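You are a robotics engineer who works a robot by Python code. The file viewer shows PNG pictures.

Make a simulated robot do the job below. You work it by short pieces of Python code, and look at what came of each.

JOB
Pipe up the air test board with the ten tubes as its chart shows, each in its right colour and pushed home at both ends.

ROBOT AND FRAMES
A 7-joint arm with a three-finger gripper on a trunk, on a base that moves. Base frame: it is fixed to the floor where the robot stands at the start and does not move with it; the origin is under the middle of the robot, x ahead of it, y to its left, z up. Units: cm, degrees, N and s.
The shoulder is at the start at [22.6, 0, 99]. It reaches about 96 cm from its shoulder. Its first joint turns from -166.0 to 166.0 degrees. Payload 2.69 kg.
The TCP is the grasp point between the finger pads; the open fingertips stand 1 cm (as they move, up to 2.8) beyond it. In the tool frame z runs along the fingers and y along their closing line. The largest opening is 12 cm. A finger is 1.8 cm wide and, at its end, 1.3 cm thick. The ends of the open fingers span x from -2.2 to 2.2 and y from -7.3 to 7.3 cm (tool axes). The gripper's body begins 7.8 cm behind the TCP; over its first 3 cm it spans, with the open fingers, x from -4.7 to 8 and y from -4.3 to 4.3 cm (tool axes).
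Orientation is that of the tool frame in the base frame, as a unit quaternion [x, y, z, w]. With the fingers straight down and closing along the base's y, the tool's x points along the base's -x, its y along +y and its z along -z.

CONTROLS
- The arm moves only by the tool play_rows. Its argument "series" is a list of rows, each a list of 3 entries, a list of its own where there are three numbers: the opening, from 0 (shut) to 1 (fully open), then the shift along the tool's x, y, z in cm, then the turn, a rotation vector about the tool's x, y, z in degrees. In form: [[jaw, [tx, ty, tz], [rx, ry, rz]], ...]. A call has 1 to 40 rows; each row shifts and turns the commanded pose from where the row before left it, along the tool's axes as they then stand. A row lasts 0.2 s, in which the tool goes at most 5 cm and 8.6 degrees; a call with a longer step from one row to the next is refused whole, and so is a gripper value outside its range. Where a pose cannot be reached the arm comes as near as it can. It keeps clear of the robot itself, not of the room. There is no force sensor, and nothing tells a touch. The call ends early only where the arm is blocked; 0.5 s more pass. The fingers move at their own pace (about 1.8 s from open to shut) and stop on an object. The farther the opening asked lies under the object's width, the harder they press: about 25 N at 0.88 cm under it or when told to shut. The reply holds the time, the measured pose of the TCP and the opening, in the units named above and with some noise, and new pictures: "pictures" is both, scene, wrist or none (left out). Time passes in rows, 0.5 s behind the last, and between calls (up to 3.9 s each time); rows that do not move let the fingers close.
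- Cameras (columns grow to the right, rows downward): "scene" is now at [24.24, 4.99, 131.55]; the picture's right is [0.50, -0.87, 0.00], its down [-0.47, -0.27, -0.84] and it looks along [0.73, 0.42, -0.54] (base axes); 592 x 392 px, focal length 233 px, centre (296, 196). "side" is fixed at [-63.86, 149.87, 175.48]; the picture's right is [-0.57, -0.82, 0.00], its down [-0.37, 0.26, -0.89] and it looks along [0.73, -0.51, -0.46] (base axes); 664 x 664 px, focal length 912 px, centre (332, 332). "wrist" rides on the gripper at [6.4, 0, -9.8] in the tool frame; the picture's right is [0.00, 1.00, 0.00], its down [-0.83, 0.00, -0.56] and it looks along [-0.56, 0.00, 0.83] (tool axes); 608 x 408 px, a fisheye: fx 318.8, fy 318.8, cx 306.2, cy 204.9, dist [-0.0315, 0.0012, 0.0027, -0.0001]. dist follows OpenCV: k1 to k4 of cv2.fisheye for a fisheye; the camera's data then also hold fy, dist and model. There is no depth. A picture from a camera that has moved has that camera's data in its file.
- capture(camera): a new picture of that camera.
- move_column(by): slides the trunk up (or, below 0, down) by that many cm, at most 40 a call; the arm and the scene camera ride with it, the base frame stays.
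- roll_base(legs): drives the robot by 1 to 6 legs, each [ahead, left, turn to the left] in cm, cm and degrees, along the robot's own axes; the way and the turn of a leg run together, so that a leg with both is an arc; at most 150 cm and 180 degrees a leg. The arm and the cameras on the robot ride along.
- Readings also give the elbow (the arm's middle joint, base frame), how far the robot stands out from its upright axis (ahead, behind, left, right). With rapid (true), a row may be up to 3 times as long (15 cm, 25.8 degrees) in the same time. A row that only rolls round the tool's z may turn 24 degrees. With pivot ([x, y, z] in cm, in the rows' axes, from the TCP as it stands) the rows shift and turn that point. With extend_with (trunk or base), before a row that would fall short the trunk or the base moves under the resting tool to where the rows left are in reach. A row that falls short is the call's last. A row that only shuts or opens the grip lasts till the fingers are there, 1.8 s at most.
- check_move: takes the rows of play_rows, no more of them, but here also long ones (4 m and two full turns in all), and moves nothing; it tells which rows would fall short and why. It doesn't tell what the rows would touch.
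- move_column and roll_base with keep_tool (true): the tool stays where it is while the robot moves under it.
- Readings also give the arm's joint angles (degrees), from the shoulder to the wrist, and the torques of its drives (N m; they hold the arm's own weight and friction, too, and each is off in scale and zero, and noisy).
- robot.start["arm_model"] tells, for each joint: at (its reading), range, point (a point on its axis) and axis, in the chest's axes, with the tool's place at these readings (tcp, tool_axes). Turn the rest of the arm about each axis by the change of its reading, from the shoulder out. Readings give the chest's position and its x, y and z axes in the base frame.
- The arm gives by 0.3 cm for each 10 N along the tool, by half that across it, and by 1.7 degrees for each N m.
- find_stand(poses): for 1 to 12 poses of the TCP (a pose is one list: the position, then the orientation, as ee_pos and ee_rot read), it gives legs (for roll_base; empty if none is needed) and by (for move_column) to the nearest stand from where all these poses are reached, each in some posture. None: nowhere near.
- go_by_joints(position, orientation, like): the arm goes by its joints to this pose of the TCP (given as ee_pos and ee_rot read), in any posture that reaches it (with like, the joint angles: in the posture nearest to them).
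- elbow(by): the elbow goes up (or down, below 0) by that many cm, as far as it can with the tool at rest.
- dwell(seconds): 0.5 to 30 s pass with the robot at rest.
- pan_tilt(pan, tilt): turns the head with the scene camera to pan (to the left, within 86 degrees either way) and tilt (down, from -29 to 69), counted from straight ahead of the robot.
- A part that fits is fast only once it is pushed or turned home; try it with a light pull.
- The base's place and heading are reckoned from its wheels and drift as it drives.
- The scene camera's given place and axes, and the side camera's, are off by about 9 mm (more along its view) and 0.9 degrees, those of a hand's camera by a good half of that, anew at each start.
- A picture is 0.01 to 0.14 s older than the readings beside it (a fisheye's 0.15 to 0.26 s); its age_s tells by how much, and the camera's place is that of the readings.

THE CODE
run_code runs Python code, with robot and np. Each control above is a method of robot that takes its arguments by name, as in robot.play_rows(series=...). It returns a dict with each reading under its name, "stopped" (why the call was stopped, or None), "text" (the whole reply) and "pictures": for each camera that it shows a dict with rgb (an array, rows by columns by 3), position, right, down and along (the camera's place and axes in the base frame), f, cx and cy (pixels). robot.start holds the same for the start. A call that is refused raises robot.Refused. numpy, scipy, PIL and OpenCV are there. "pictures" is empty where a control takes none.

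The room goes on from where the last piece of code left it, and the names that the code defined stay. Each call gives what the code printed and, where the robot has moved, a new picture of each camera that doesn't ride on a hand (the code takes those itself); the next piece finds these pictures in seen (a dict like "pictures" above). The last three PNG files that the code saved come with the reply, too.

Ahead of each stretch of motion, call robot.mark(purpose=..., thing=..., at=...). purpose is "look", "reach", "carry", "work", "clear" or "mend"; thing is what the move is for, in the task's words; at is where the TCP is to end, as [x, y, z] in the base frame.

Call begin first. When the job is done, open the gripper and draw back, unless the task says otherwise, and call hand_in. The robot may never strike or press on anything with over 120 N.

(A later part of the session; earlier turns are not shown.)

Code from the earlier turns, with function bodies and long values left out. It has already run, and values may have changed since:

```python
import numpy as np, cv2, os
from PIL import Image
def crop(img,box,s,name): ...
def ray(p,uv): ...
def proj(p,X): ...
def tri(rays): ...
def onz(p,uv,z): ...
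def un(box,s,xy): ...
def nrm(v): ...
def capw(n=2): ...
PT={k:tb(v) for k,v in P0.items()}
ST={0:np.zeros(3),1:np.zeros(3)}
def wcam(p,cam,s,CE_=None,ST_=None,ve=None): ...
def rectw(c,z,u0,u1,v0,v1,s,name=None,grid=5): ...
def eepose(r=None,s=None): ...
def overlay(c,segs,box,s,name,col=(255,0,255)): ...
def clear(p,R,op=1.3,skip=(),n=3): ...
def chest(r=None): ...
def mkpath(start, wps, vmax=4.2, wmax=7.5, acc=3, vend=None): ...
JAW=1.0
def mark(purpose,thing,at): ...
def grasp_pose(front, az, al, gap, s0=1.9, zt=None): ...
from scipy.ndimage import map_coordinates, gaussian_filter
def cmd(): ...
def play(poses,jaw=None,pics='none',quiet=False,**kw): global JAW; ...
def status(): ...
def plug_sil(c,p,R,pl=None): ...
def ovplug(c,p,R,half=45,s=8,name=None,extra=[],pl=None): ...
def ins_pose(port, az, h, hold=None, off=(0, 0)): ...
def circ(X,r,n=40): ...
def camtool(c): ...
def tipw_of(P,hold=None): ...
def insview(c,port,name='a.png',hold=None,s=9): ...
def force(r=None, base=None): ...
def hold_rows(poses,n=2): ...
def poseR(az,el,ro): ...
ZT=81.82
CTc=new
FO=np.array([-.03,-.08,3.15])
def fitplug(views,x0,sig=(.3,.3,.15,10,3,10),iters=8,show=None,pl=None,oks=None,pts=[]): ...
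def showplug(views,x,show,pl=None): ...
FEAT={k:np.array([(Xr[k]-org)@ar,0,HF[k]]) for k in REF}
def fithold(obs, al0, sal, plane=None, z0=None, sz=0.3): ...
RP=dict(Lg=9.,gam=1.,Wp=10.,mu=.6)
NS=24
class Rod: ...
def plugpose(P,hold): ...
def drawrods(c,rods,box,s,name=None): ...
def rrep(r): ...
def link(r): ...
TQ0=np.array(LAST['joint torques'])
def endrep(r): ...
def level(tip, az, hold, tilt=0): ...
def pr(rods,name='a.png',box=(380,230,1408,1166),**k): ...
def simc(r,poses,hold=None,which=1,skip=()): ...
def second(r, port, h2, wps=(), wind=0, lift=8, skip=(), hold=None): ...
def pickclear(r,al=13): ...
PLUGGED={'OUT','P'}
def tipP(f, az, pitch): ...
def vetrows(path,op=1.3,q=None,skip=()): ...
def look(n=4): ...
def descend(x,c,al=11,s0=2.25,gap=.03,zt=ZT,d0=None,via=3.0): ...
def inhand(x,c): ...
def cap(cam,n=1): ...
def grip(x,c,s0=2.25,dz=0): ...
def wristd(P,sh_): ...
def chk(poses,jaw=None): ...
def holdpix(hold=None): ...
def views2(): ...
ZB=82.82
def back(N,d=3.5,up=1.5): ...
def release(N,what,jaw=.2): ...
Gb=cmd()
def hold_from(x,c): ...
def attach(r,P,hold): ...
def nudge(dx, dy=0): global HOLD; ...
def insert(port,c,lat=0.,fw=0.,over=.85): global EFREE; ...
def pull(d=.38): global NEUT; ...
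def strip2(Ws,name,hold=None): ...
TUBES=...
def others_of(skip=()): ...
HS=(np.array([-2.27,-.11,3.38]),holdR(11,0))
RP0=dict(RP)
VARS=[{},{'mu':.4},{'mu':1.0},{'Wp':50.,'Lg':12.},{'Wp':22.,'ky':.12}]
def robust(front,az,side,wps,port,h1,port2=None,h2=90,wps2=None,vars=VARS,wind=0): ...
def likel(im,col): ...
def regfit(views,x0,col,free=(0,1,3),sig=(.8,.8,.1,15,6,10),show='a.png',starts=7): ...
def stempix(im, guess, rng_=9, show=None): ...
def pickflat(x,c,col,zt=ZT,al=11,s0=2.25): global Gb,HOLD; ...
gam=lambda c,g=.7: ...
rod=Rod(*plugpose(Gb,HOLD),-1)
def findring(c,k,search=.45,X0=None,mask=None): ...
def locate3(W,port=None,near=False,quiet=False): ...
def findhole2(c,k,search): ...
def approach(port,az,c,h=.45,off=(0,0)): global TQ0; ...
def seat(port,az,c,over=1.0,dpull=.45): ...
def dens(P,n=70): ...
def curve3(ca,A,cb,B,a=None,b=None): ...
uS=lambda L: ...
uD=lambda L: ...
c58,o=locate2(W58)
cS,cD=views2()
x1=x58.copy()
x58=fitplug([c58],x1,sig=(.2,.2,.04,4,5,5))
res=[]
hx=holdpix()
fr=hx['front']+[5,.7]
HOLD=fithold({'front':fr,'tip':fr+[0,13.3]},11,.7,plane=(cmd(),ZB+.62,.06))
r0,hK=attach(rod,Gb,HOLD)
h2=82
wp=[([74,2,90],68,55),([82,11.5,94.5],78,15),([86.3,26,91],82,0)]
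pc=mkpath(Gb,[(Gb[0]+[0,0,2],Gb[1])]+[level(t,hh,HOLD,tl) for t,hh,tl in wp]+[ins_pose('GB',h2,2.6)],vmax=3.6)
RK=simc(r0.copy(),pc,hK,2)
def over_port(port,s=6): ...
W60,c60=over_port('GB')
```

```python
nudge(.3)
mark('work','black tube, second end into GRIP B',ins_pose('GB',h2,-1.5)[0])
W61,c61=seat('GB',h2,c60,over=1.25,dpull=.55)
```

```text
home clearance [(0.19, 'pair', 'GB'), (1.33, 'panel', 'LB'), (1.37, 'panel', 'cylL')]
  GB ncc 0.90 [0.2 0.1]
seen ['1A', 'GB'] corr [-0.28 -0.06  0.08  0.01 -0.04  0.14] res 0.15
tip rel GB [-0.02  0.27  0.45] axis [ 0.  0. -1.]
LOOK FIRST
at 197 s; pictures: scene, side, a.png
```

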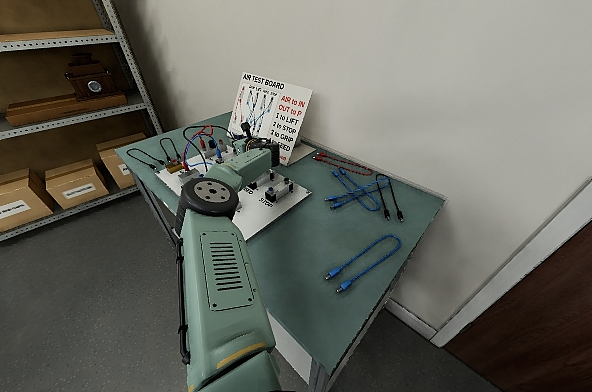

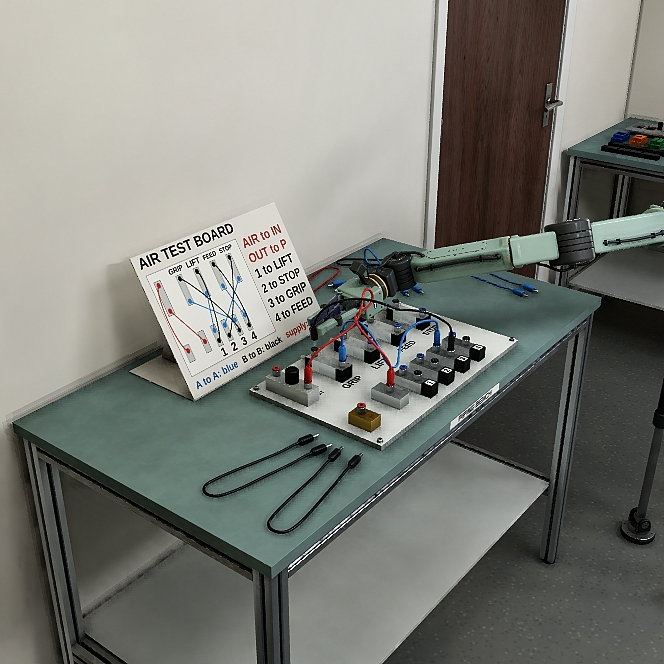

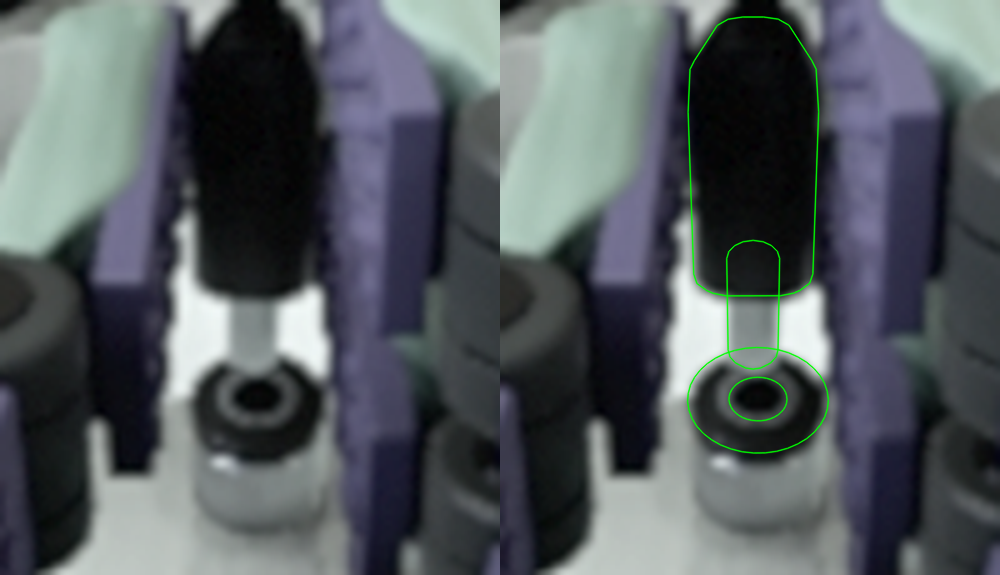

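```python
status(); D=cap('side',6); cD=wcam(D,'side',0); P=camtool(c61); hp=plugpose(P,HOLD); q=np.round(proj(cD,PT['GB'])).astype(int); box=(q[0]-14,q[1]-22,q[0]+14,q[1]+10)
Image.fromarray(np.hstack([overlay(gam(cD),[],box,20,None),overlay(gam(cD),plug_sil(cD,*hp)+[circ(PT['GB'],.8)],box,20,None,(0,255,0))])).save('a.png')
```

```text
t 197.2 tcp [87.06 32.19 92.45] err [ 0.12  0.02 -0.05] rot err [-0.18  0.14 -0.19] open 1.33 
   q [-25.8, 95.3, 115.0, 50.8, 156.4, 55.3, -100.9] psi 65 cz 103.82 tq [-0.48, 25.71, -7.42, -3.17, 1.5, 0.33, -0.18]
at 197 s; pictures: a.png
```

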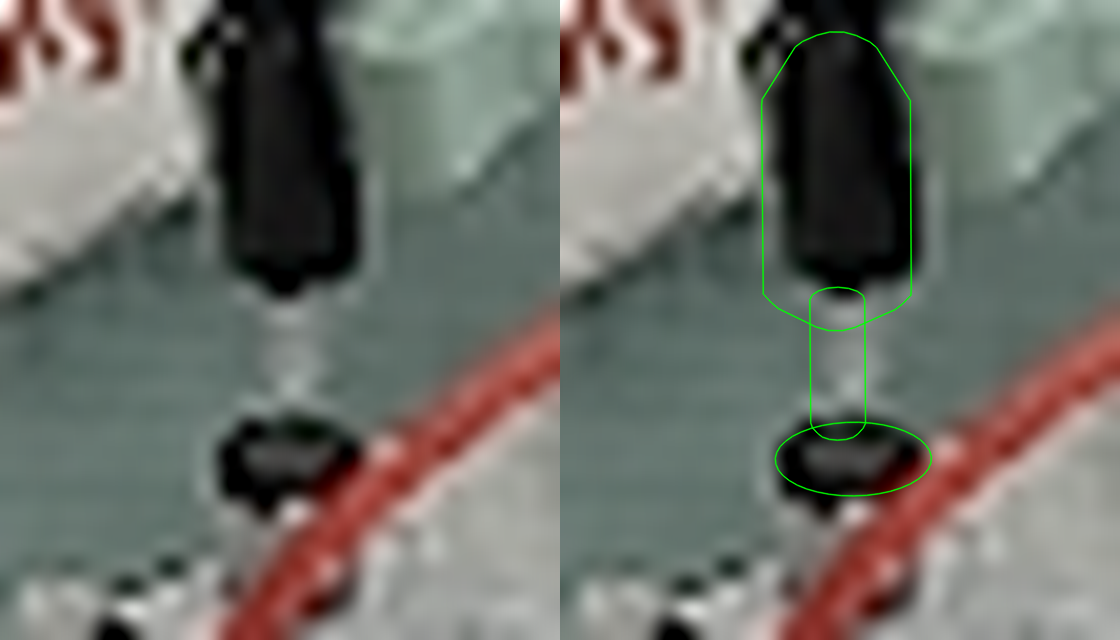

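```python
def slide(d):
    # move the held plug's model d cm toward the wrist camera along its line of sight
    global HOLD; t=HOLD[0]+HOLD[1][:,0]*1.5; HOLD=(HOLD[0]+nrm(CTc-t)*d,HOLD[1]); print('HOLD',HOLD[0])
slide(.34); print(tipw_of(camtool(c61))[0]-PT['GB'],clear(*ins_pose('GB',h2,-1.5),n=2))
def finish(port,c,over=1.0,dpull=.55):
    Wa,Wb=insert(port,c,over=over); Wc=None
    if Wb is not None and force(base=TQ0)[2]>14: Wc=pull(dpull)
    strip2([Wa,Wb,Wc],'b.png')
Wa,Wb=insert('GB',c61,over=1.25); strip2([Wa,Wb],'b.png')
```

```text
HOLD [-2.13 -0.08  3.15]
[-0.05  0.04  0.7 ] [(-0.06, 'pair', 'GB'), (1.04, 'panel', 'LB')]
entered: F [2.46 1.19 3.81]
pushed: F [ 0.73 -1.8  15.38] ee z 90.30 err [ 0.17 -0.03  1.26]
no marks seen
tip rel [ 0.15 -0.19 -1.3 ]
at 200 s; pictures: scene, side, b.png
```

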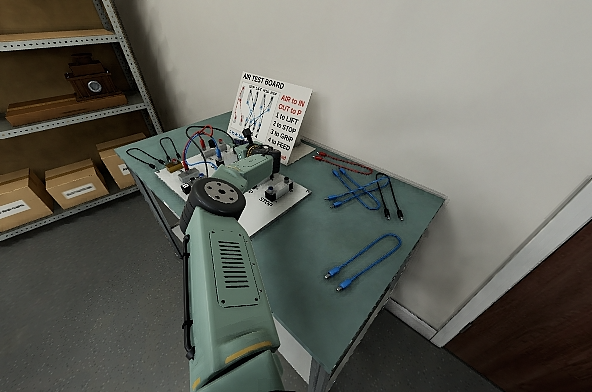

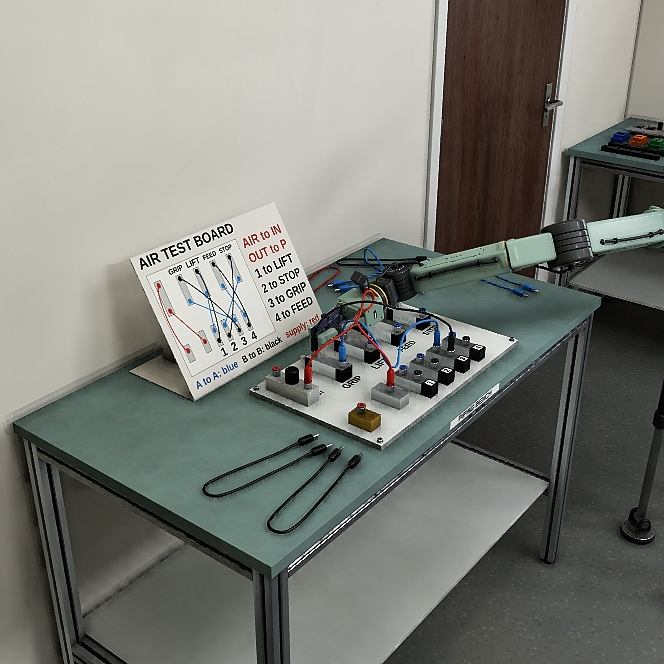

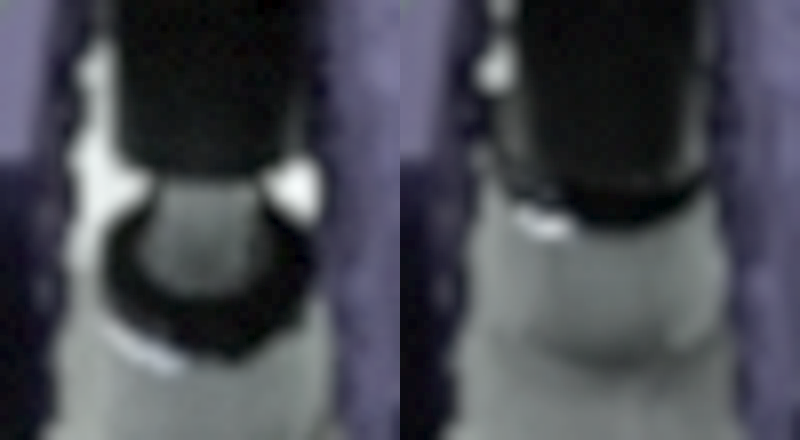

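```python
Wc=pull(.62); strip2([Wb,Wc],'b.png'); PLUGGED.add('GB')
cS,cD=views2(); crop(cD['rgb'],(290,270,480,400),7,'c.png')
```

```text
pull: up 1.90 F [ 0.78  0.05 -8.21] ee z 90.45
at 201 s; pictures: scene, side, b.png, c.png
```

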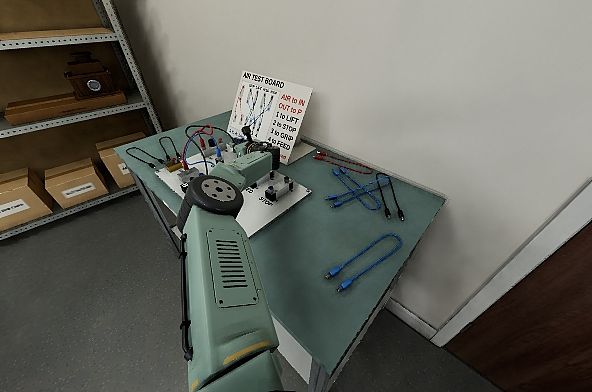

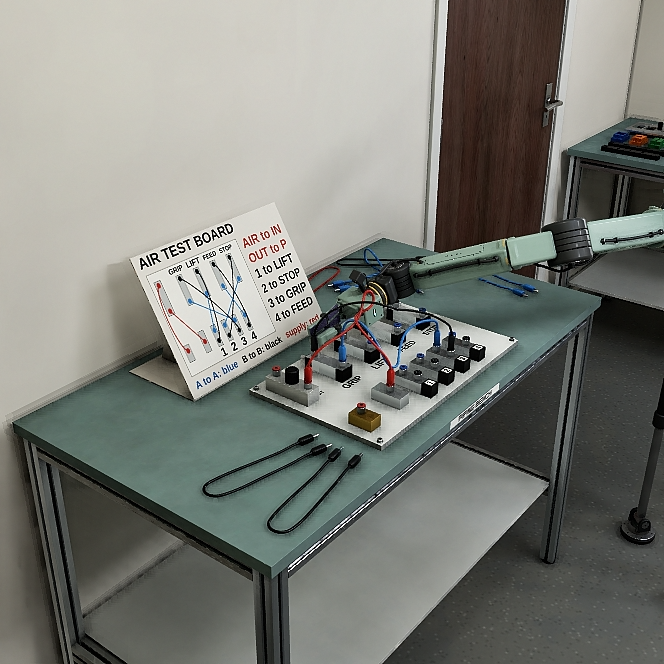

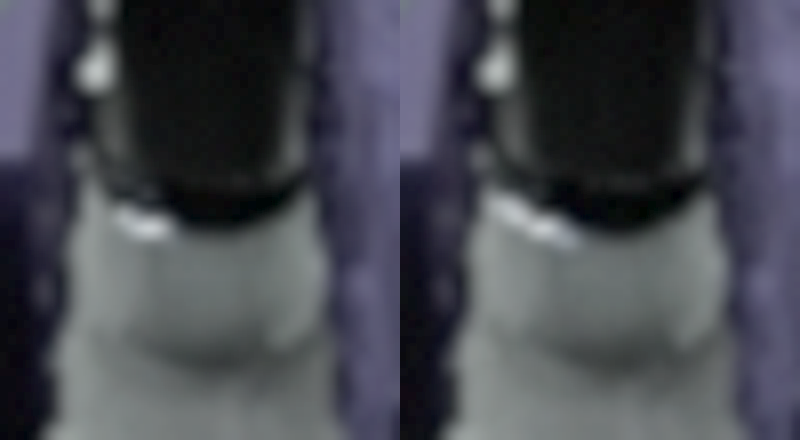

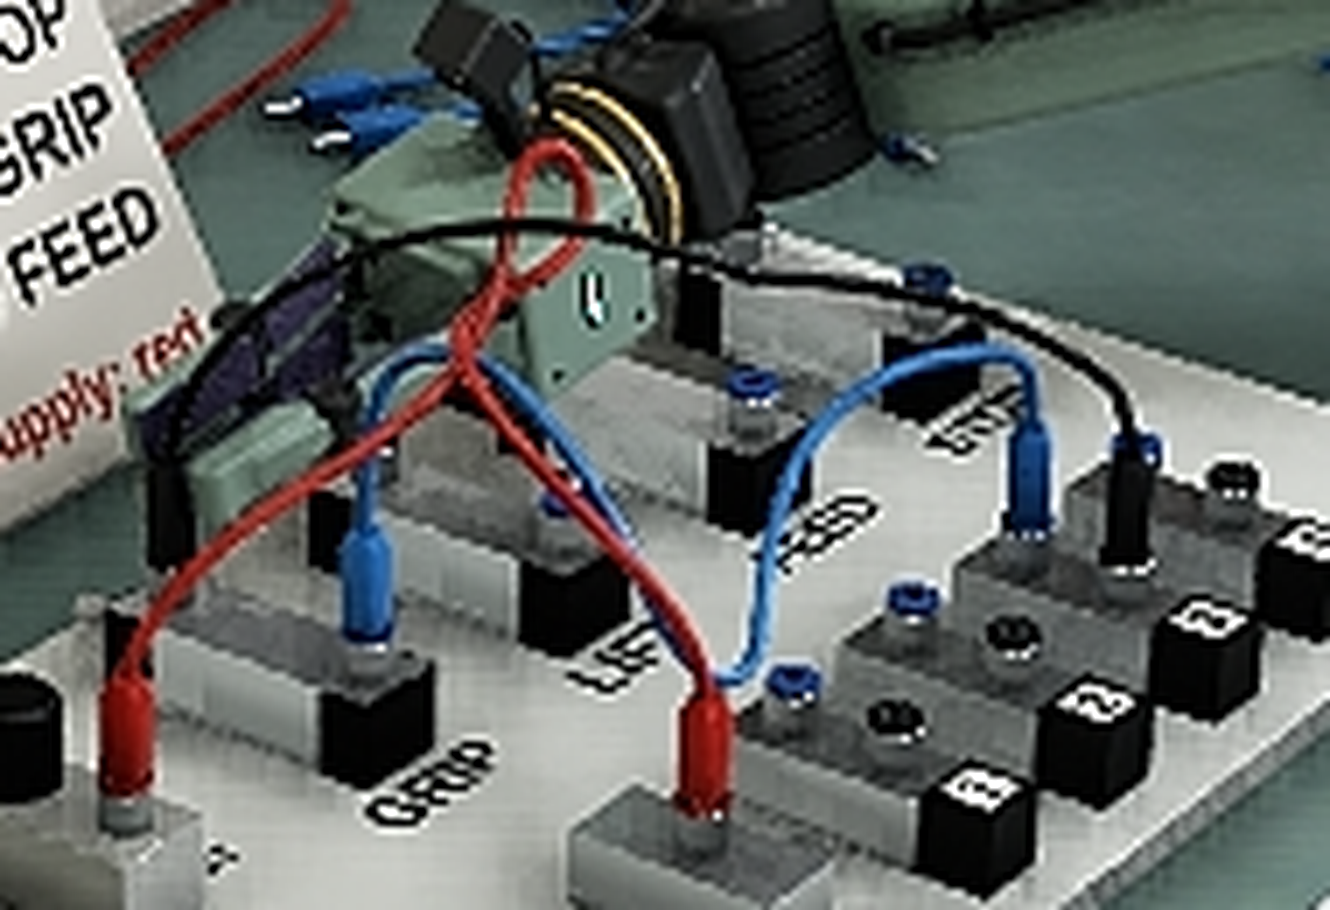

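```python
RK.follow([plugpose(ins_pose('GB',h2,-1.5),hK)],2,others=others_of()); print(np.round(RK.pts()[:25:2]).astype(int).tolist())
# black arch: model's plan position, heights from the side picture
uD2=lambda L:[un((290,270,0,0),7,p) for p in L]
def onpoly(X,c,px):
    L=[ray(c,p) for p in dens(px,120)]; o=L[0][0]; Dd=np.array([l[1] for l in L]); out=[]
    for x in X: t=Dd@(x-o); i=np.argmin(np.linalg.norm(o+Dd*t[:,None]-x,axis=1)); out.append(o+Dd[i]*t[i])
    return np.array(out)
KB=onpoly(RK.pts()[:NS+1],cD,uD2([(1130,450),(1110,385),(1030,325),(900,288),(750,270),(620,235),(520,225),(400,242),(300,285),(220,350),(175,440)])); TUBES['GB']=np.vstack([PT['3B'],KB,PT['GB']]); print(np.round(KB[::2]).astype(int).tolist())
TUBES['R1']=np.array([PT['OUT'],[80,46.1,90.5],[79.5,44.5,93.5],[77.7,40,96.3],[76,36,98],[77.5,33,98],[78.5,30.5,100],[77.5,31,102],[76.3,33.5,100.5],[75.5,36,97.5],[72,36.3,96],[68.5,36.4,93],[67.4,36.4,90],PT['P']])
W2L=[([77,9,94],None,20),([80,17,91.5],90,0)]
for front,az,side in [([91.4,-11.5,0],165,1),([93.2,-8,0],160,-1)]:
    for h1,wps in [(20,[([88,-8,101],-5,80),([74,-5,115],25,60),([62.5,-5,120],50,40),([62,6,113],40,15),([62,20,103],25,0),([65,28.5,92],20,0)])]:
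        rs=robust(front,az,side,wps,'1A',h1,'LA',90,W2L,vars=VARS[:3])
        if side==1: res=rs
        else: res+=rs
pr([res[0],res[1],res[4],res[5]],'a.png',trail=True)
```

```text
[[66, 17, 90], [67, 18, 93], [68, 21, 95], [69, 25, 96], [69, 28, 96], [69, 32, 96], [70, 35, 97], [73, 36, 98], [77, 36, 98], [80, 36, 98], [84, 36, 96], [86, 35, 93], [87, 35, 90]]
[[66, 17, 90], [67, 18, 93], [68, 21, 95], [70, 24, 97], [70, 27, 98], [69, 30, 100], [70, 33, 101], [74, 35, 102], [78, 35, 100], [81, 36, 99], [84, 36, 96], [86, 35, 93], [87, 35, 91]]
side 1 h1 20 (77,0,83.5 az-102 el1 c-0.5) Lk -239 apex [ 75  33 108] (76,1,83.5 az-107 el1 c-0.4) (78,0,83.6 az-91 el1 c-0.7)
side -1 h1 20 (75,1,83.5 az-99 el-0 c0.8) Lk -64 apex [ 82  39 102] (73,2,83.5 az-105 el-0 c1.8) (76,-0,83.4 az-91 el0 c0.5)
at 201 s; pictures: a.png
```

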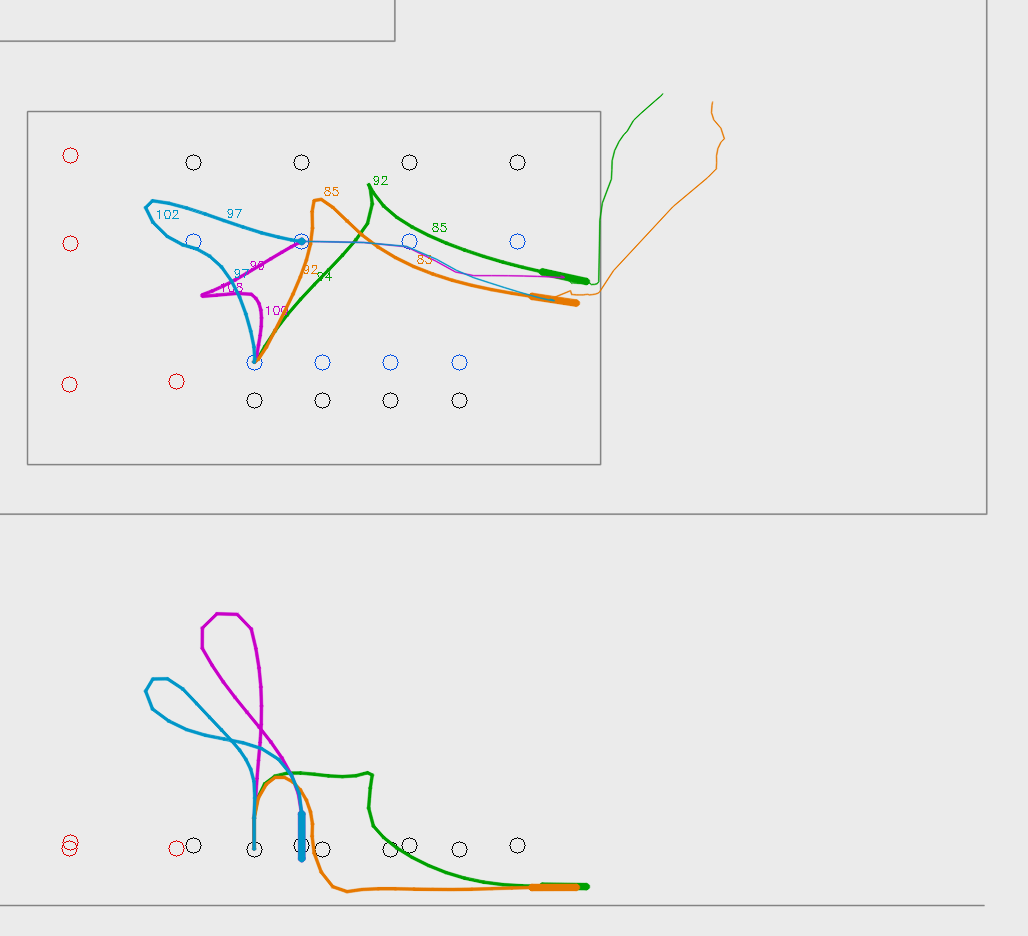

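```python
G=grasp_pose([93.3,-8.1,0],158,11,.03,2.25); pre=(G[0]-G[1][:,2]*7,G[1]); N=NEUT
path=mkpath(N,[back(N,4,1.2),tipP([87,18,94],70,30),tipP([91,2,96],25,72),pre],wmax=7.8,vmax=4.5); o=vetrows(path,2.4); t=chk(path+[G],.25); print(t)
if 'every' in t and min(x[4][0] for x in o)>3:
    release(N,'black tube, second end in GRIP B',.19)
    mark('reach','blue tube, first end',G[0]); play(hold_rows(path),[.19]*4+[.24]*(len(path)-2))
    W62,c62=look(3); cS,cD=views2(); Image.fromarray(W62['rgb']).save('b.png'); x62=regfit([c62],[93.3,-8.1,ZT+.62,158,0,0],'blue',show=None); showplug([c62,cS,cD],x62,'a.png')
```

```text
end q [ -1. 105. 102.  42.  76. 103.  29.] psi 73 min margin 6.9 max step 11 arm (3.5, 'SA') err 0.01
  rows 23 hand ((0.5, 'pair', 'GBplug'), 0) psi [60, 59, 60, 61, 64, 70, 74, 75, 75, 75, 74, 73]
every row is in reach
t 206.5 tcp [97.15 -9.82 92.25] err [-0.03 -0.07  0.02] rot err [-0.13 -0.13  0.16] open 2.9 
   q [-1.2, 102.9, 96.4, 42.2, 81.8, 105.1, 28.7] psi 79 cz 103.4 tq [-0.49, 23.64, -7.24, -0.66, 0.24, 0.23, -0.2]
region fit [ 93.63  -8.21  82.44 148.08   0.     0.  ] score 57.3
at 207 s; pictures: scene, side, b.png, a.png
```

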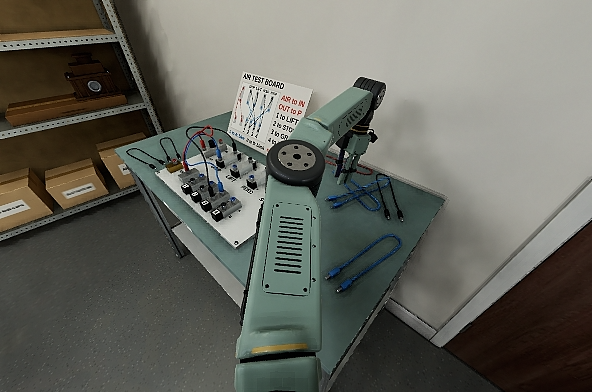

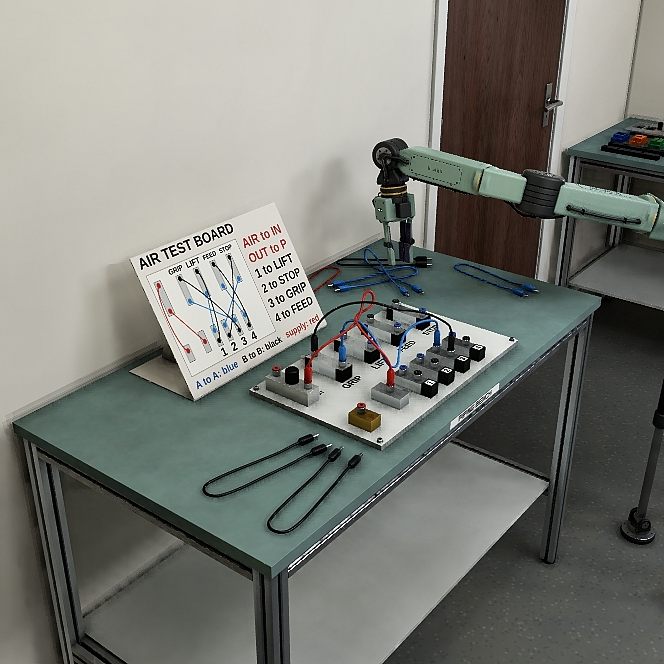

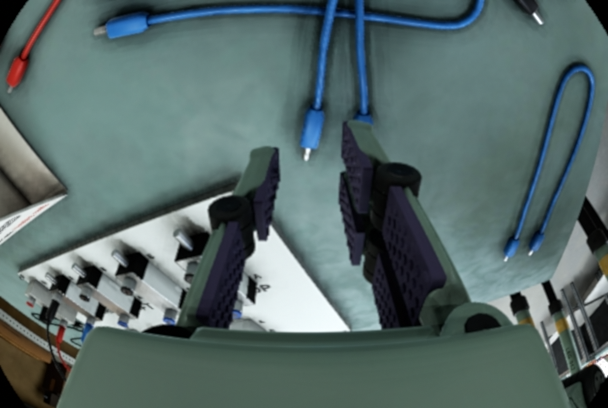

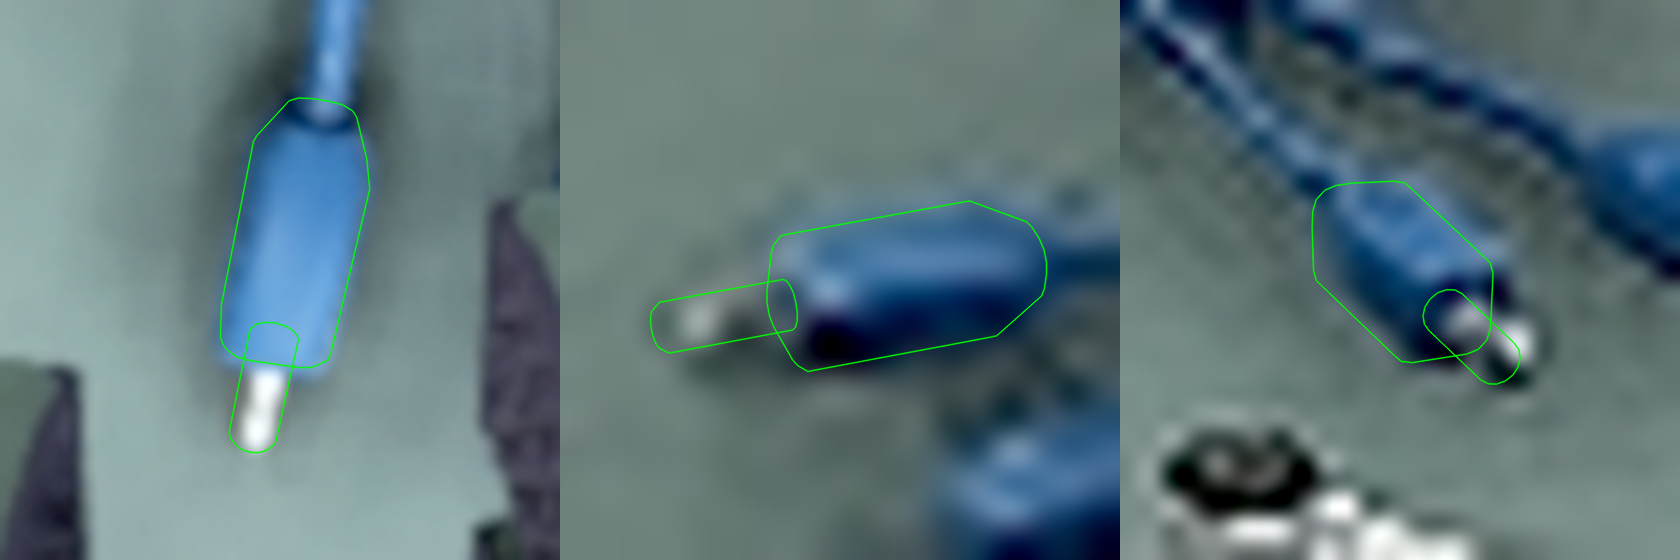

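```python
def footprint(c,G,op,z,box,s=45,name='a.png'):
    im=rectw(c,z,*box,s,None,1).copy(); u0,u1,v0,v1=box
    for x0,x1,y0,y1 in[(-2.2,-.4,op/2,op/2+1.25),(.4,2.2,op/2,op/2+1.25),(-.9,.9,-op/2-1.25,-op/2)]:
        X=G[0]+(FO+np.array([[x0,y0,0],[x1,y0,0],[x1,y1,0],[x0,y1,0]]))@G[1].T; cv2.polylines(im,[np.round(np.c_[(v1-X[:,1])*s,(u1-X[:,0])*s]).astype(np.int32)],True,(255,0,255),1,cv2.LINE_AA)
    Image.fromarray(im).save(name)
x62=fitplug([c62],x62,sig=(.2,.2,.03,5,2,3))
G=grasp_pose(x62[:3],x62[3],11,.03,2.25); footprint(c62,G,2.2,ZT+.6,(89,102,-16,-4))
```

```text
plug [ 93.51  -8.19  82.44 148.16   0.06   2.42] +- [0.06 0.05 0.03 1.49 1.98 2.53]
at 207 s; pictures: a.png
```

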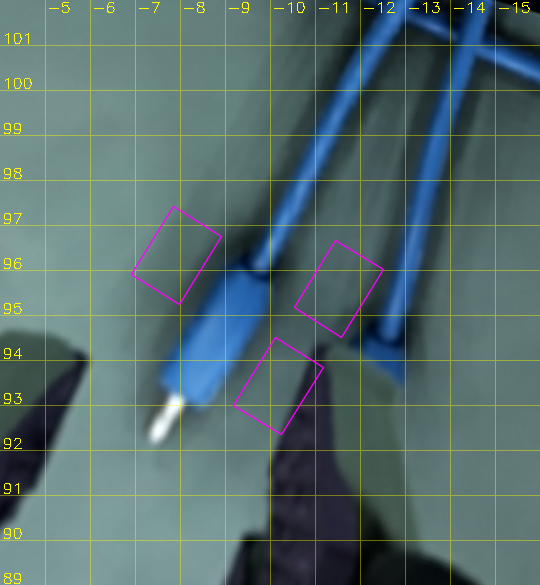

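```python
def stempix(im,guess,rng_=9,lat=2.5):
    g=im.astype(np.float32); x0,y0=guess; xs=np.arange(-18,18.01,.25); ys=np.arange(-rng_-10,rng_+20.01,.25)
    Pc=np.stack([map_coordinates(g[...,i],np.meshgrid(y0+ys,x0+xs,indexing='ij'),order=3) for i in range(3)],-1); P=Pc.mean(2)
    prof=P[:,np.abs(xs)<3].mean(1); gr=np.gradient(gaussian_filter(prof,3)); k=np.nonzero(np.abs(ys)<=rng_)[0]; yf=ys[k[np.argmax(gr[k])]]
    row=Pc[(ys>yf+3)&(ys<yf+8)].mean(0); e=np.linalg.norm(np.gradient(gaussian_filter(row,(3,0)),axis=0),axis=1)
    cs=np.arange(-lat,lat+.01,.125); xc=cs[np.argmax([np.sqrt(np.interp(c-5.1,xs,e)*np.interp(c+5.1,xs,e)) for c in cs])]
    col=Pc[:,np.abs(xs-xc)<2].mean(1); e2=np.linalg.norm(np.gradient(gaussian_filter(col,(3,0)),axis=0),axis=1); k=np.nonzero((ys>yf+11)&(ys<yf+16))[0]; yt=ys[k[np.argmax(e2[k])]]
    return {'front':np.array([x0+xc,y0+yf]),'tip':np.array([x0+xc,y0+yt])}
def pickflat(x,c,zt=ZT,al=11,s0=2.28,jaw=None):
    global Gb,HOLD,JAW
    if jaw: JAW=jaw
    descend(x,c,al=al,s0=s0,zt=zt); Wa,ca=look(3); Rp=poseR(*x[3:])
    ob=stempix(ca['rgb'],proj(ca,x[:3]+Rp@FEAT['front'])); xa=x.copy(); xa[:3]=onz(ca,ob['front'],x[2]+.59)-Rp@FEAT['front']; f=inhand(xa,ca); print('moved',xa[:2]-x[:2])
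    if np.linalg.norm(xa[:2]-x[:2])>.5: showplug([ca],xa,'a.png'); return xa,ca
    Wb,cb=grip(xa,ca,s0); Gb=cmd(); P=camtool(cb); h0=hold_from(xa,cb); h0=(h0[0]*[1,0,1]+[0,-.1,0],h0[1]); Pz=(np.r_[P[0][:2],(camtool(ca)[0][2]+P[0][2]+eepose()[0][2]+Gb[0][2])/4],P[1])
    ob=stempix(cb['rgb'],holdpix(h0)['front']); ob['tip']=(ob['tip']+ob['front']+[0,13.4])/2
    HOLD=fithold(ob,np.degrees(np.arcsin(h0[1][2,0])),.7,plane=(Pz,x[2],.06))
    hp=plugpose(P,HOLD); Image.fromarray(np.hstack([cv2.resize(ovplug(gam(c_),p_,R_,55,5),(480,480)) for c_,p_,R_ in[(ca,xa[:3],Rp),(cb,*hp)]])).save('a.png'); return xa,cb
x62[4:]=0; x63,c63=pickflat(x62,c62,jaw=.177)
```

```text
grasp [95.86 -9.81 85.36] [(0.03, 'pair', 'table'), (6.29, 'single', 'board'), (7.23, 'single', 'screws')]
t 208.6 tcp [95.82 -9.73 85.24] err [-0.04  0.08 -0.12] rot err [ 0.07 -0.1   0.23] open 2.15 
   q [-7.6, 98.8, 97.8, 55.6, 84.2, 98.1, 31.6] psi 79 cz 103.4 tq [-0.07, 22.4, -8.58, -0.96, 0.19, 0.35, -0.16]
in hand: front [-2.19 -0.03  3.41] lean 11.2 yaw 0.2 s0 2.16
moved [-0.09 -0.04]
shift [ 0.07 -0.11  0.  ]
t 209.5 tcp [ 95.97 -10.09  85.36] err [ 0.04 -0.17  0.  ] rot err [ 0.07 -0.1   0.23] open 1.27 
   q [-7.2, 98.8, 97.8, 55.3, 84.2, 98.2, 31.5] psi 79 cz 103.4 tq [-1.04, 22.78, -7.7, -0.57, 0.27, 0.3, -0.25]
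hold [-2.34 -0.18  3.44 11.28  0.25] +- [0.05 0.02 0.07 0.6  1.01] res [ 0.02 -0.24 -0.02  0.27  0.22  0.08 -0.05]
at 210 s; pictures: scene, side, a.png
```

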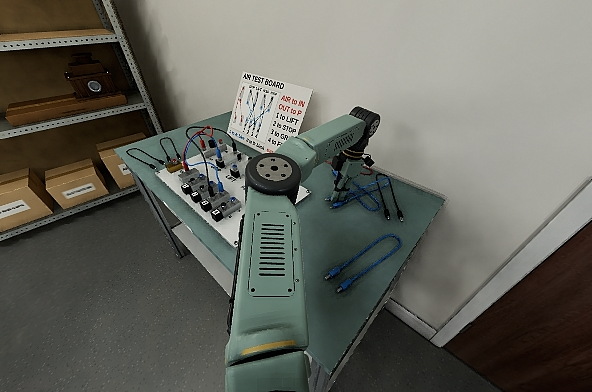

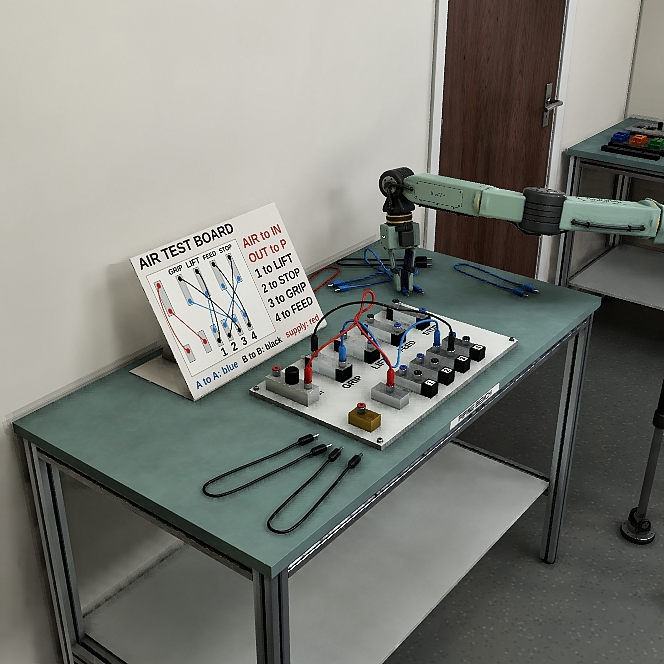

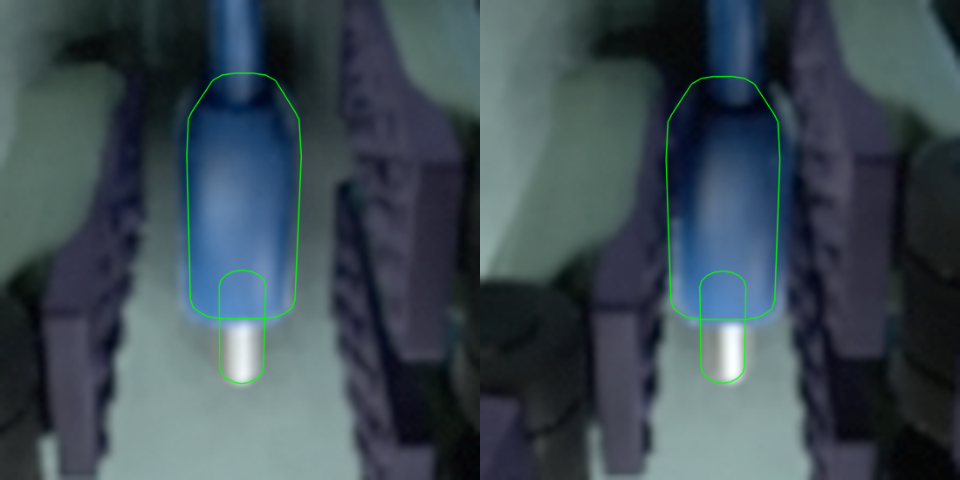

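```python
HOLD=(HOLD[0]*[1,0,1]+[0,-.12,0],HOLD[1])
def showrod(rod,bS=(150,40,400,290),bD=(330,110,580,360),s=3):
    global cS,cD; cS,cD=wcam(cap('scene'),'scene',max(ST)),wcam(cap('side'),'side',0); print(endrep(rod))
    Image.fromarray(np.hstack([drawrods(cS,[rod],np.array(bS),s),drawrods(cD,[rod],np.array(bD),s)])).save('a.png')
rod=Rod(*plugpose(Gb,HOLD),-1)
pa=mkpath(Gb,[(Gb[0]+[0,0,3],Gb[1]),level([89,-9,101],-18,HOLD,78),level([75,-7,114],15,HOLD,55),level([62.5,-5.5,119.8],50,HOLD,42)],vmax=3.8,vend=7); vetrows(pa); t=chk(pa); print(t)
if 'every' in t:
    mark('carry','blue tube, first end to valve 1 A',ins_pose('1A',20,-1.5)[0]); play(pa); simc(rod,pa,HOLD); showrod(rod)
```

```text
end q [-84. 123.  45. 103.  69.  91. -42.] psi 84 min margin 0.9 max step 7 arm (18.5, 'table') err 0.02
  rows 21 hand ((0.8, 'pair', 'table'), 0) psi [79, 79, 81, 83, 85, 86, 88, 87, 86, 85, 84]
every row is in reach
t 214.0 tcp [ 63.27  -5.02 125.1 ] err [ 0.14 -0.07  0.03] rot err [-0.29 -0.08  0.04] open 1.27 
   q [-75.4, 116.5, 41.3, 103.1, 75.9, 100.1, -45.4] psi 97 cz 103.52 tq [-0.96, 11.07, -7.79, -3.85, 0.91, -0.71, -0.22]
free end front [70.8 -2.3 83.4] az -78 el 79
at 215 s; pictures: scene, side, a.png
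```

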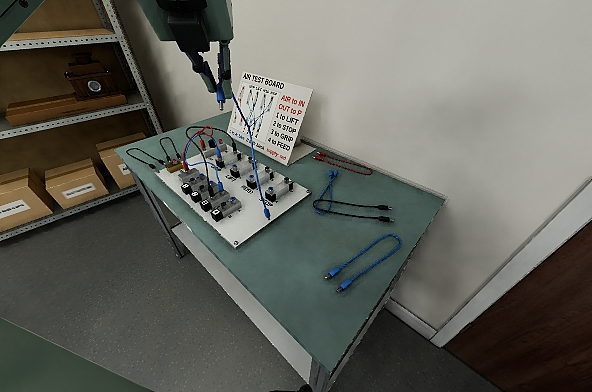

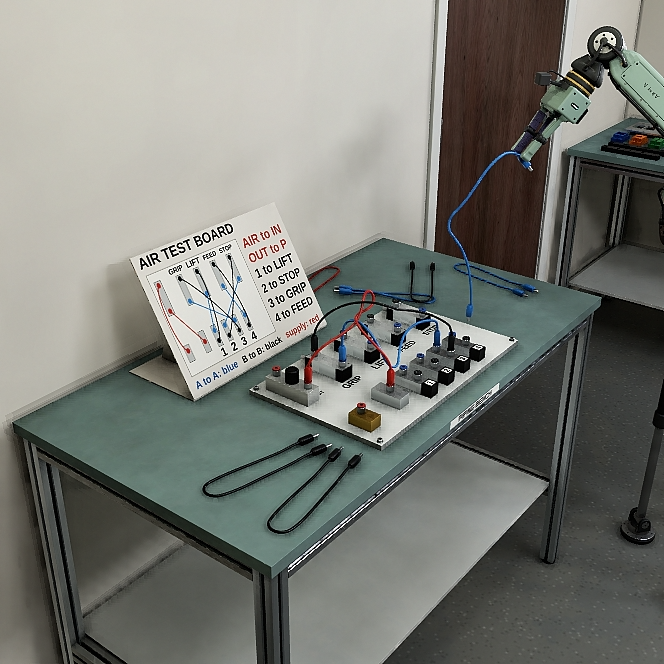

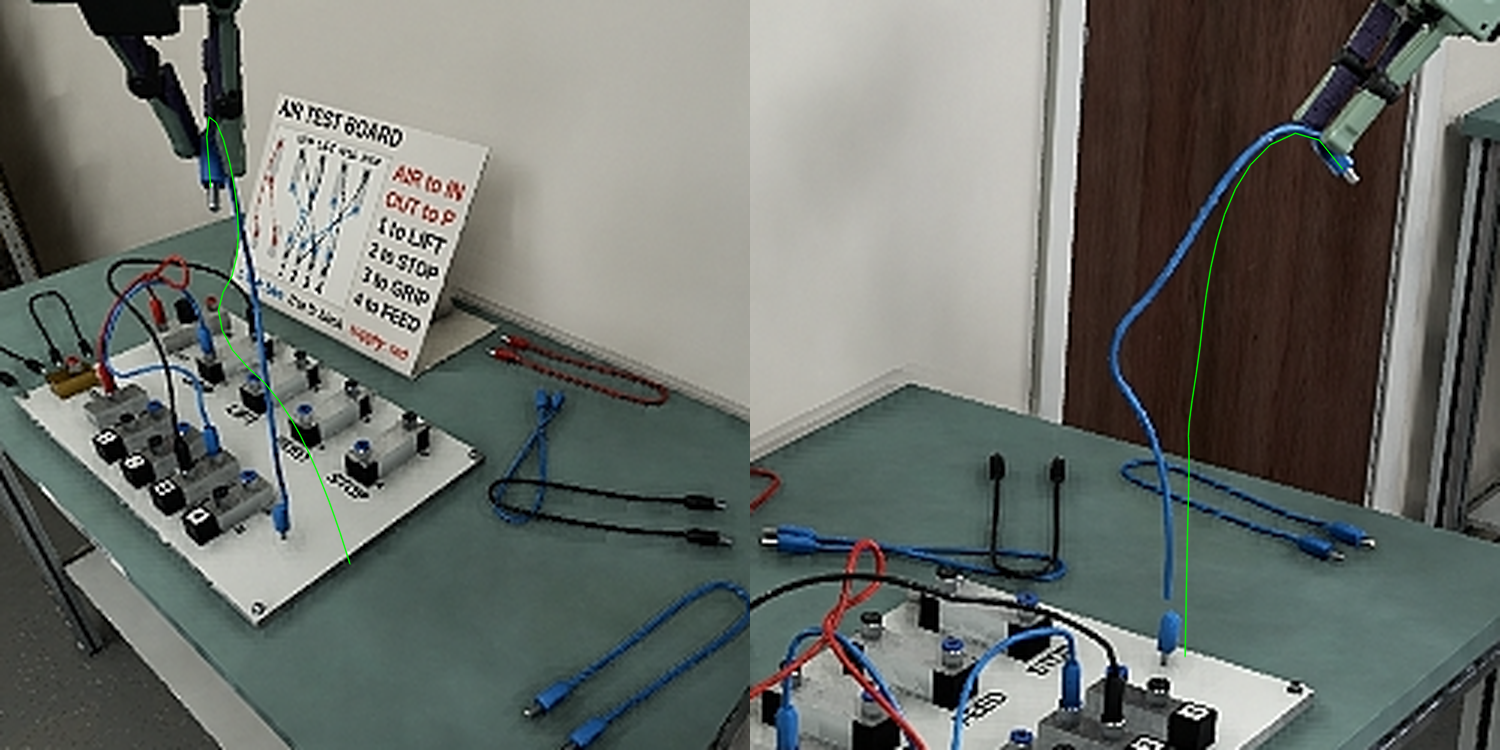

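```python
def lowblue(c,box):
    im=c['rgb'].astype(int); x0,y0,x1,y1=box; m=((im[...,2]-im[...,0]>50))[y0:y1,x0:x1].astype(np.uint8); m=cv2.erode(m,np.ones((3,3),np.uint8)); n,lab,st_,cen=cv2.connectedComponentsWithStats(m)
    k=1+np.argmax(st_[1:,4]); return cen[k]+[x0,y0]
L=[]
for i in range(8):
    a=wcam(cap('scene'),'scene',max(ST)); b=wcam(cap('side'),'side',0)
    try: L.append(np.round(tri([ray(a,lowblue(a,(235,200,290,235))),ray(b,lowblue(b,(455,300,500,335)))])[0],1).tolist())
    except Exception as e: L.append(None)
print(L); showrod(rod)
```

```text
[[67.4, 2.7, 86.9], [68.9, 0.5, 86.4], [69.2, 0.4, 86.4], [67.5, 2.6, 86.4], [68.7, 0.5, 86.6], [68.9, 0.9, 86.4], [68.1, 1.5, 86.7], [68.4, 1.3, 86.1]]
free end front [70.8 -2.3 83.4] az -78 el 79
at 223 s; pictures: a.png
```

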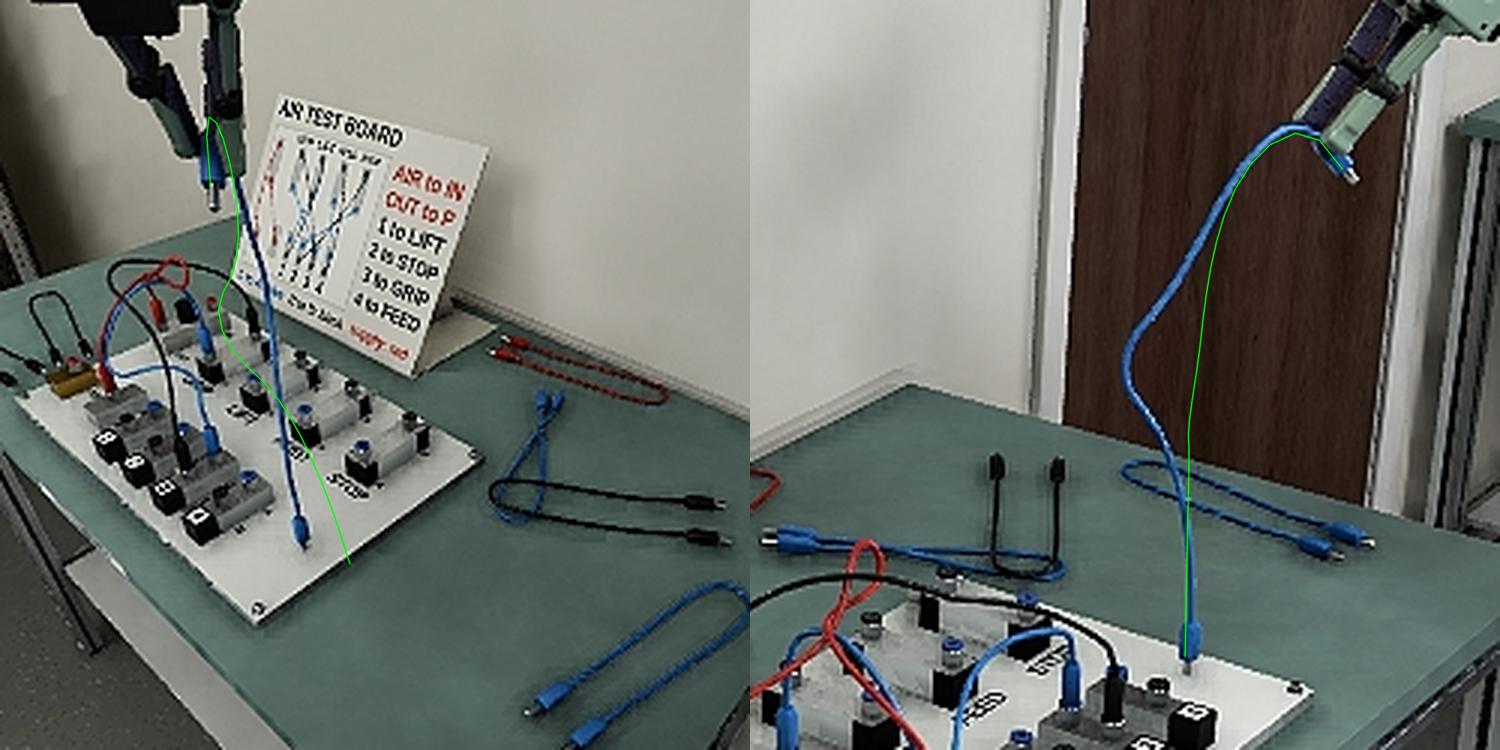

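```python
Pt=cmd(); rh=rod.copy(); rh.follow([plugpose((Pt[0]+[0,0,3],Pt[1]),HOLD)],settle=60); print(endrep(rh),np.round(rh.pts()[12]))
h1=15; wps=[([63.2,-4.5,115.5],48,35),([62,6,110],38,15),([61,20,102],22,0),([63,27.7,91],h1,0),([66.3,28.6,88.2],h1,0)]
pb=mkpath(Pt,[level(t,hh,HOLD,tl) for t,hh,tl in wps]+[ins_pose('1A',h1,1.1)],vmax=3.3,acc=4,vend=6); vetrows(pb); print(chk(pb))
res=[]
for ko in (150,2000):
    RP['ko']=ko; r=simc(rh.copy(),pb+[ins_pose('1A',h1,-1.5)],HOLD); print(endrep(r),pickclear(r)); f=second(r,'LA',90,W2L,hold=HS); print(sum(link(f)),rrep(f)); res+=[r,f]
RP['ko']=600; RP0['ko']=600
pr(res,'a.png',box=(380,330,1100,1166)); print(clear(*ins_pose('1A',h1,-1.5),n=4))
```

```text
free end front [70.2  0.9 85.4] az -73 el 88 [ 67.   6. 109.]
  end q [-62.  61.  47.  63.  75.  58.  60.] psi 140 min margin 8.2 max step 11 arm (13.1, 'table') err 0.02
  rows 22 hand ((2.81, 'pair', '1A'), 20) psi [97, 99, 109, 120, 128, 135, 138, 140, 141, 141, 140]
every row is in reach
free end front [69.9  2.6 83.4] az -100 el 14 (3.04, 'pair', 'valve4')
32 apex [ 73.  25. 110.] minz 95.3 E 59 tw 14
free end front [69.9  2.6 83.4] az -98 el 16 (2.98, 'pair', 'valve4')
32 apex [ 73.  25. 110.] minz 95.3 E 60 tw 14
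[(0.21, 'pair', '1A'), (1.11, 'pair', '1B'), (1.39, 'pair', 'valve1'), (1.88, 'links', '2B')]
at 223 s; pictures: scene, side, a.png
```

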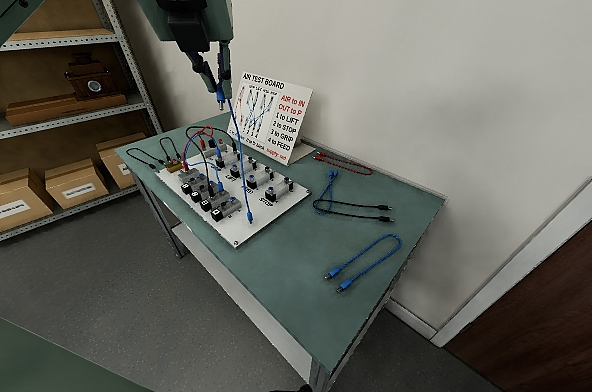

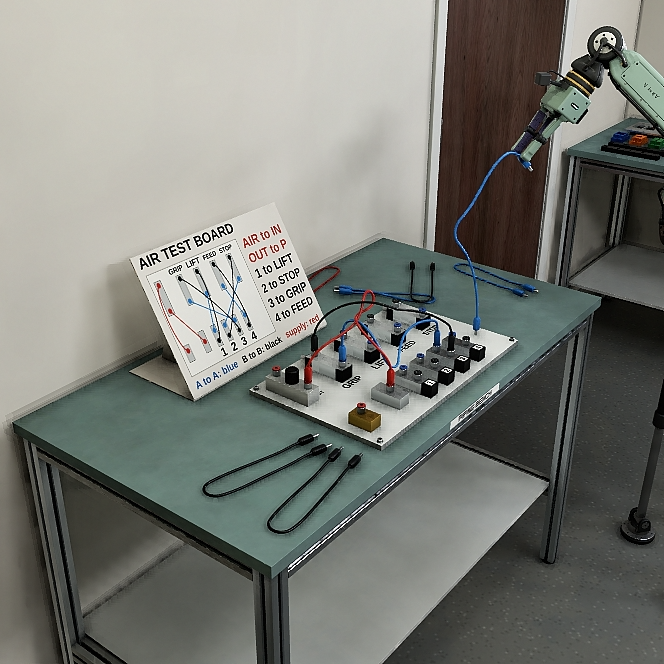

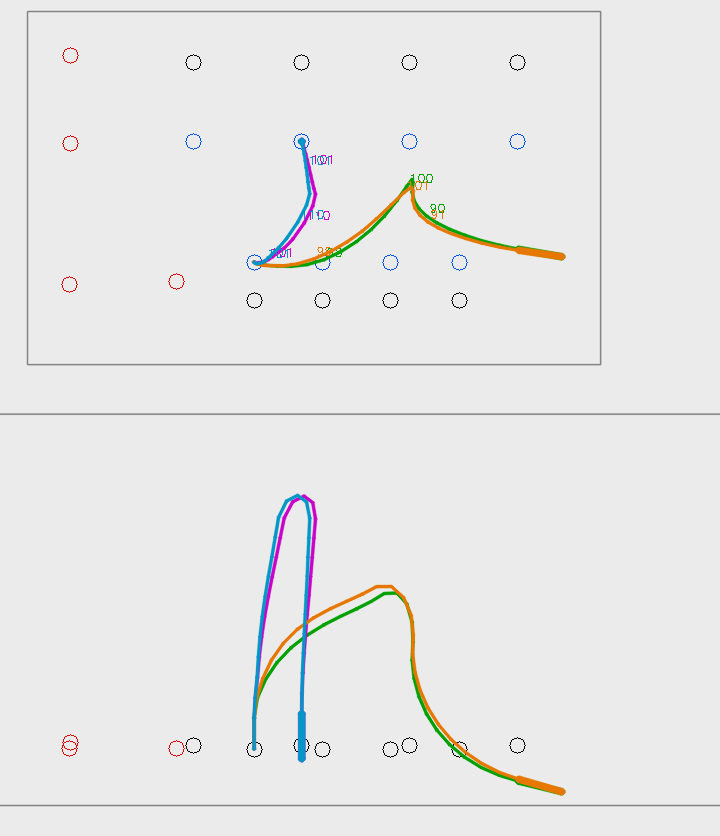

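```python
play(hold_rows(pb)); rod=simc(rh.copy(),pb,HOLD)
def over_port(port,s=6,near=False):
    W=capw(3); c,o=locate3(W,port,near=near); Image.fromarray(W['rgb']).save('b.png'); insview(gam(c),port,'a.png',s=s); ob=stempix(W['rgb'],holdpix()['front'],4); print('stem seen minus model',{k:ob[k]-holdpix()[k] for k in ob}); return W,c
W64,c64=over_port('1A',near=True)
def sideview(port,c,name='c.png',s=14):
    cD=wcam(cap('side',5),'side',0); hp=plugpose(camtool(c),HOLD); q=np.round(proj(cD,PT[port])).astype(int); box=(q[0]-14,q[1]-26,q[0]+14,q[1]+10)
    Image.fromarray(np.hstack([overlay(gam(cD),[],box,s,None),overlay(gam(cD),plug_sil(cD,*hp)+[circ(PT[port],.8)],box,s,None,(0,255,0))])).save(name)
sideview('1A',c64)
```

```text
t 227.5 tcp [66.55 28.48 92.43] err [ 0.13 -0.04 -0.07] rot err [-0.18 -0.04 -0.17] open 1.27 
   q [-62.2, 61.3, 46.8, 63.0, 74.5, 58.2, 59.7] psi 140 cz 103.37 tq [-0.97, 22.05, -8.21, 7.53, -1.38, -0.88, -0.2]
seen ['AIR', '1A', '4A'] corr [-0.04  0.03 -0.13  0.   -0.12  0.11] res 0.17
tip rel 1A [-0.17  0.06  0.95] axis [-0. -0. -1.]
stem seen minus model {'front': array([-0.5,  0. ]), 'tip': array([-0.4,  2. ])}
at 228 s; pictures: scene, side, b.png, a.png, c.png
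```

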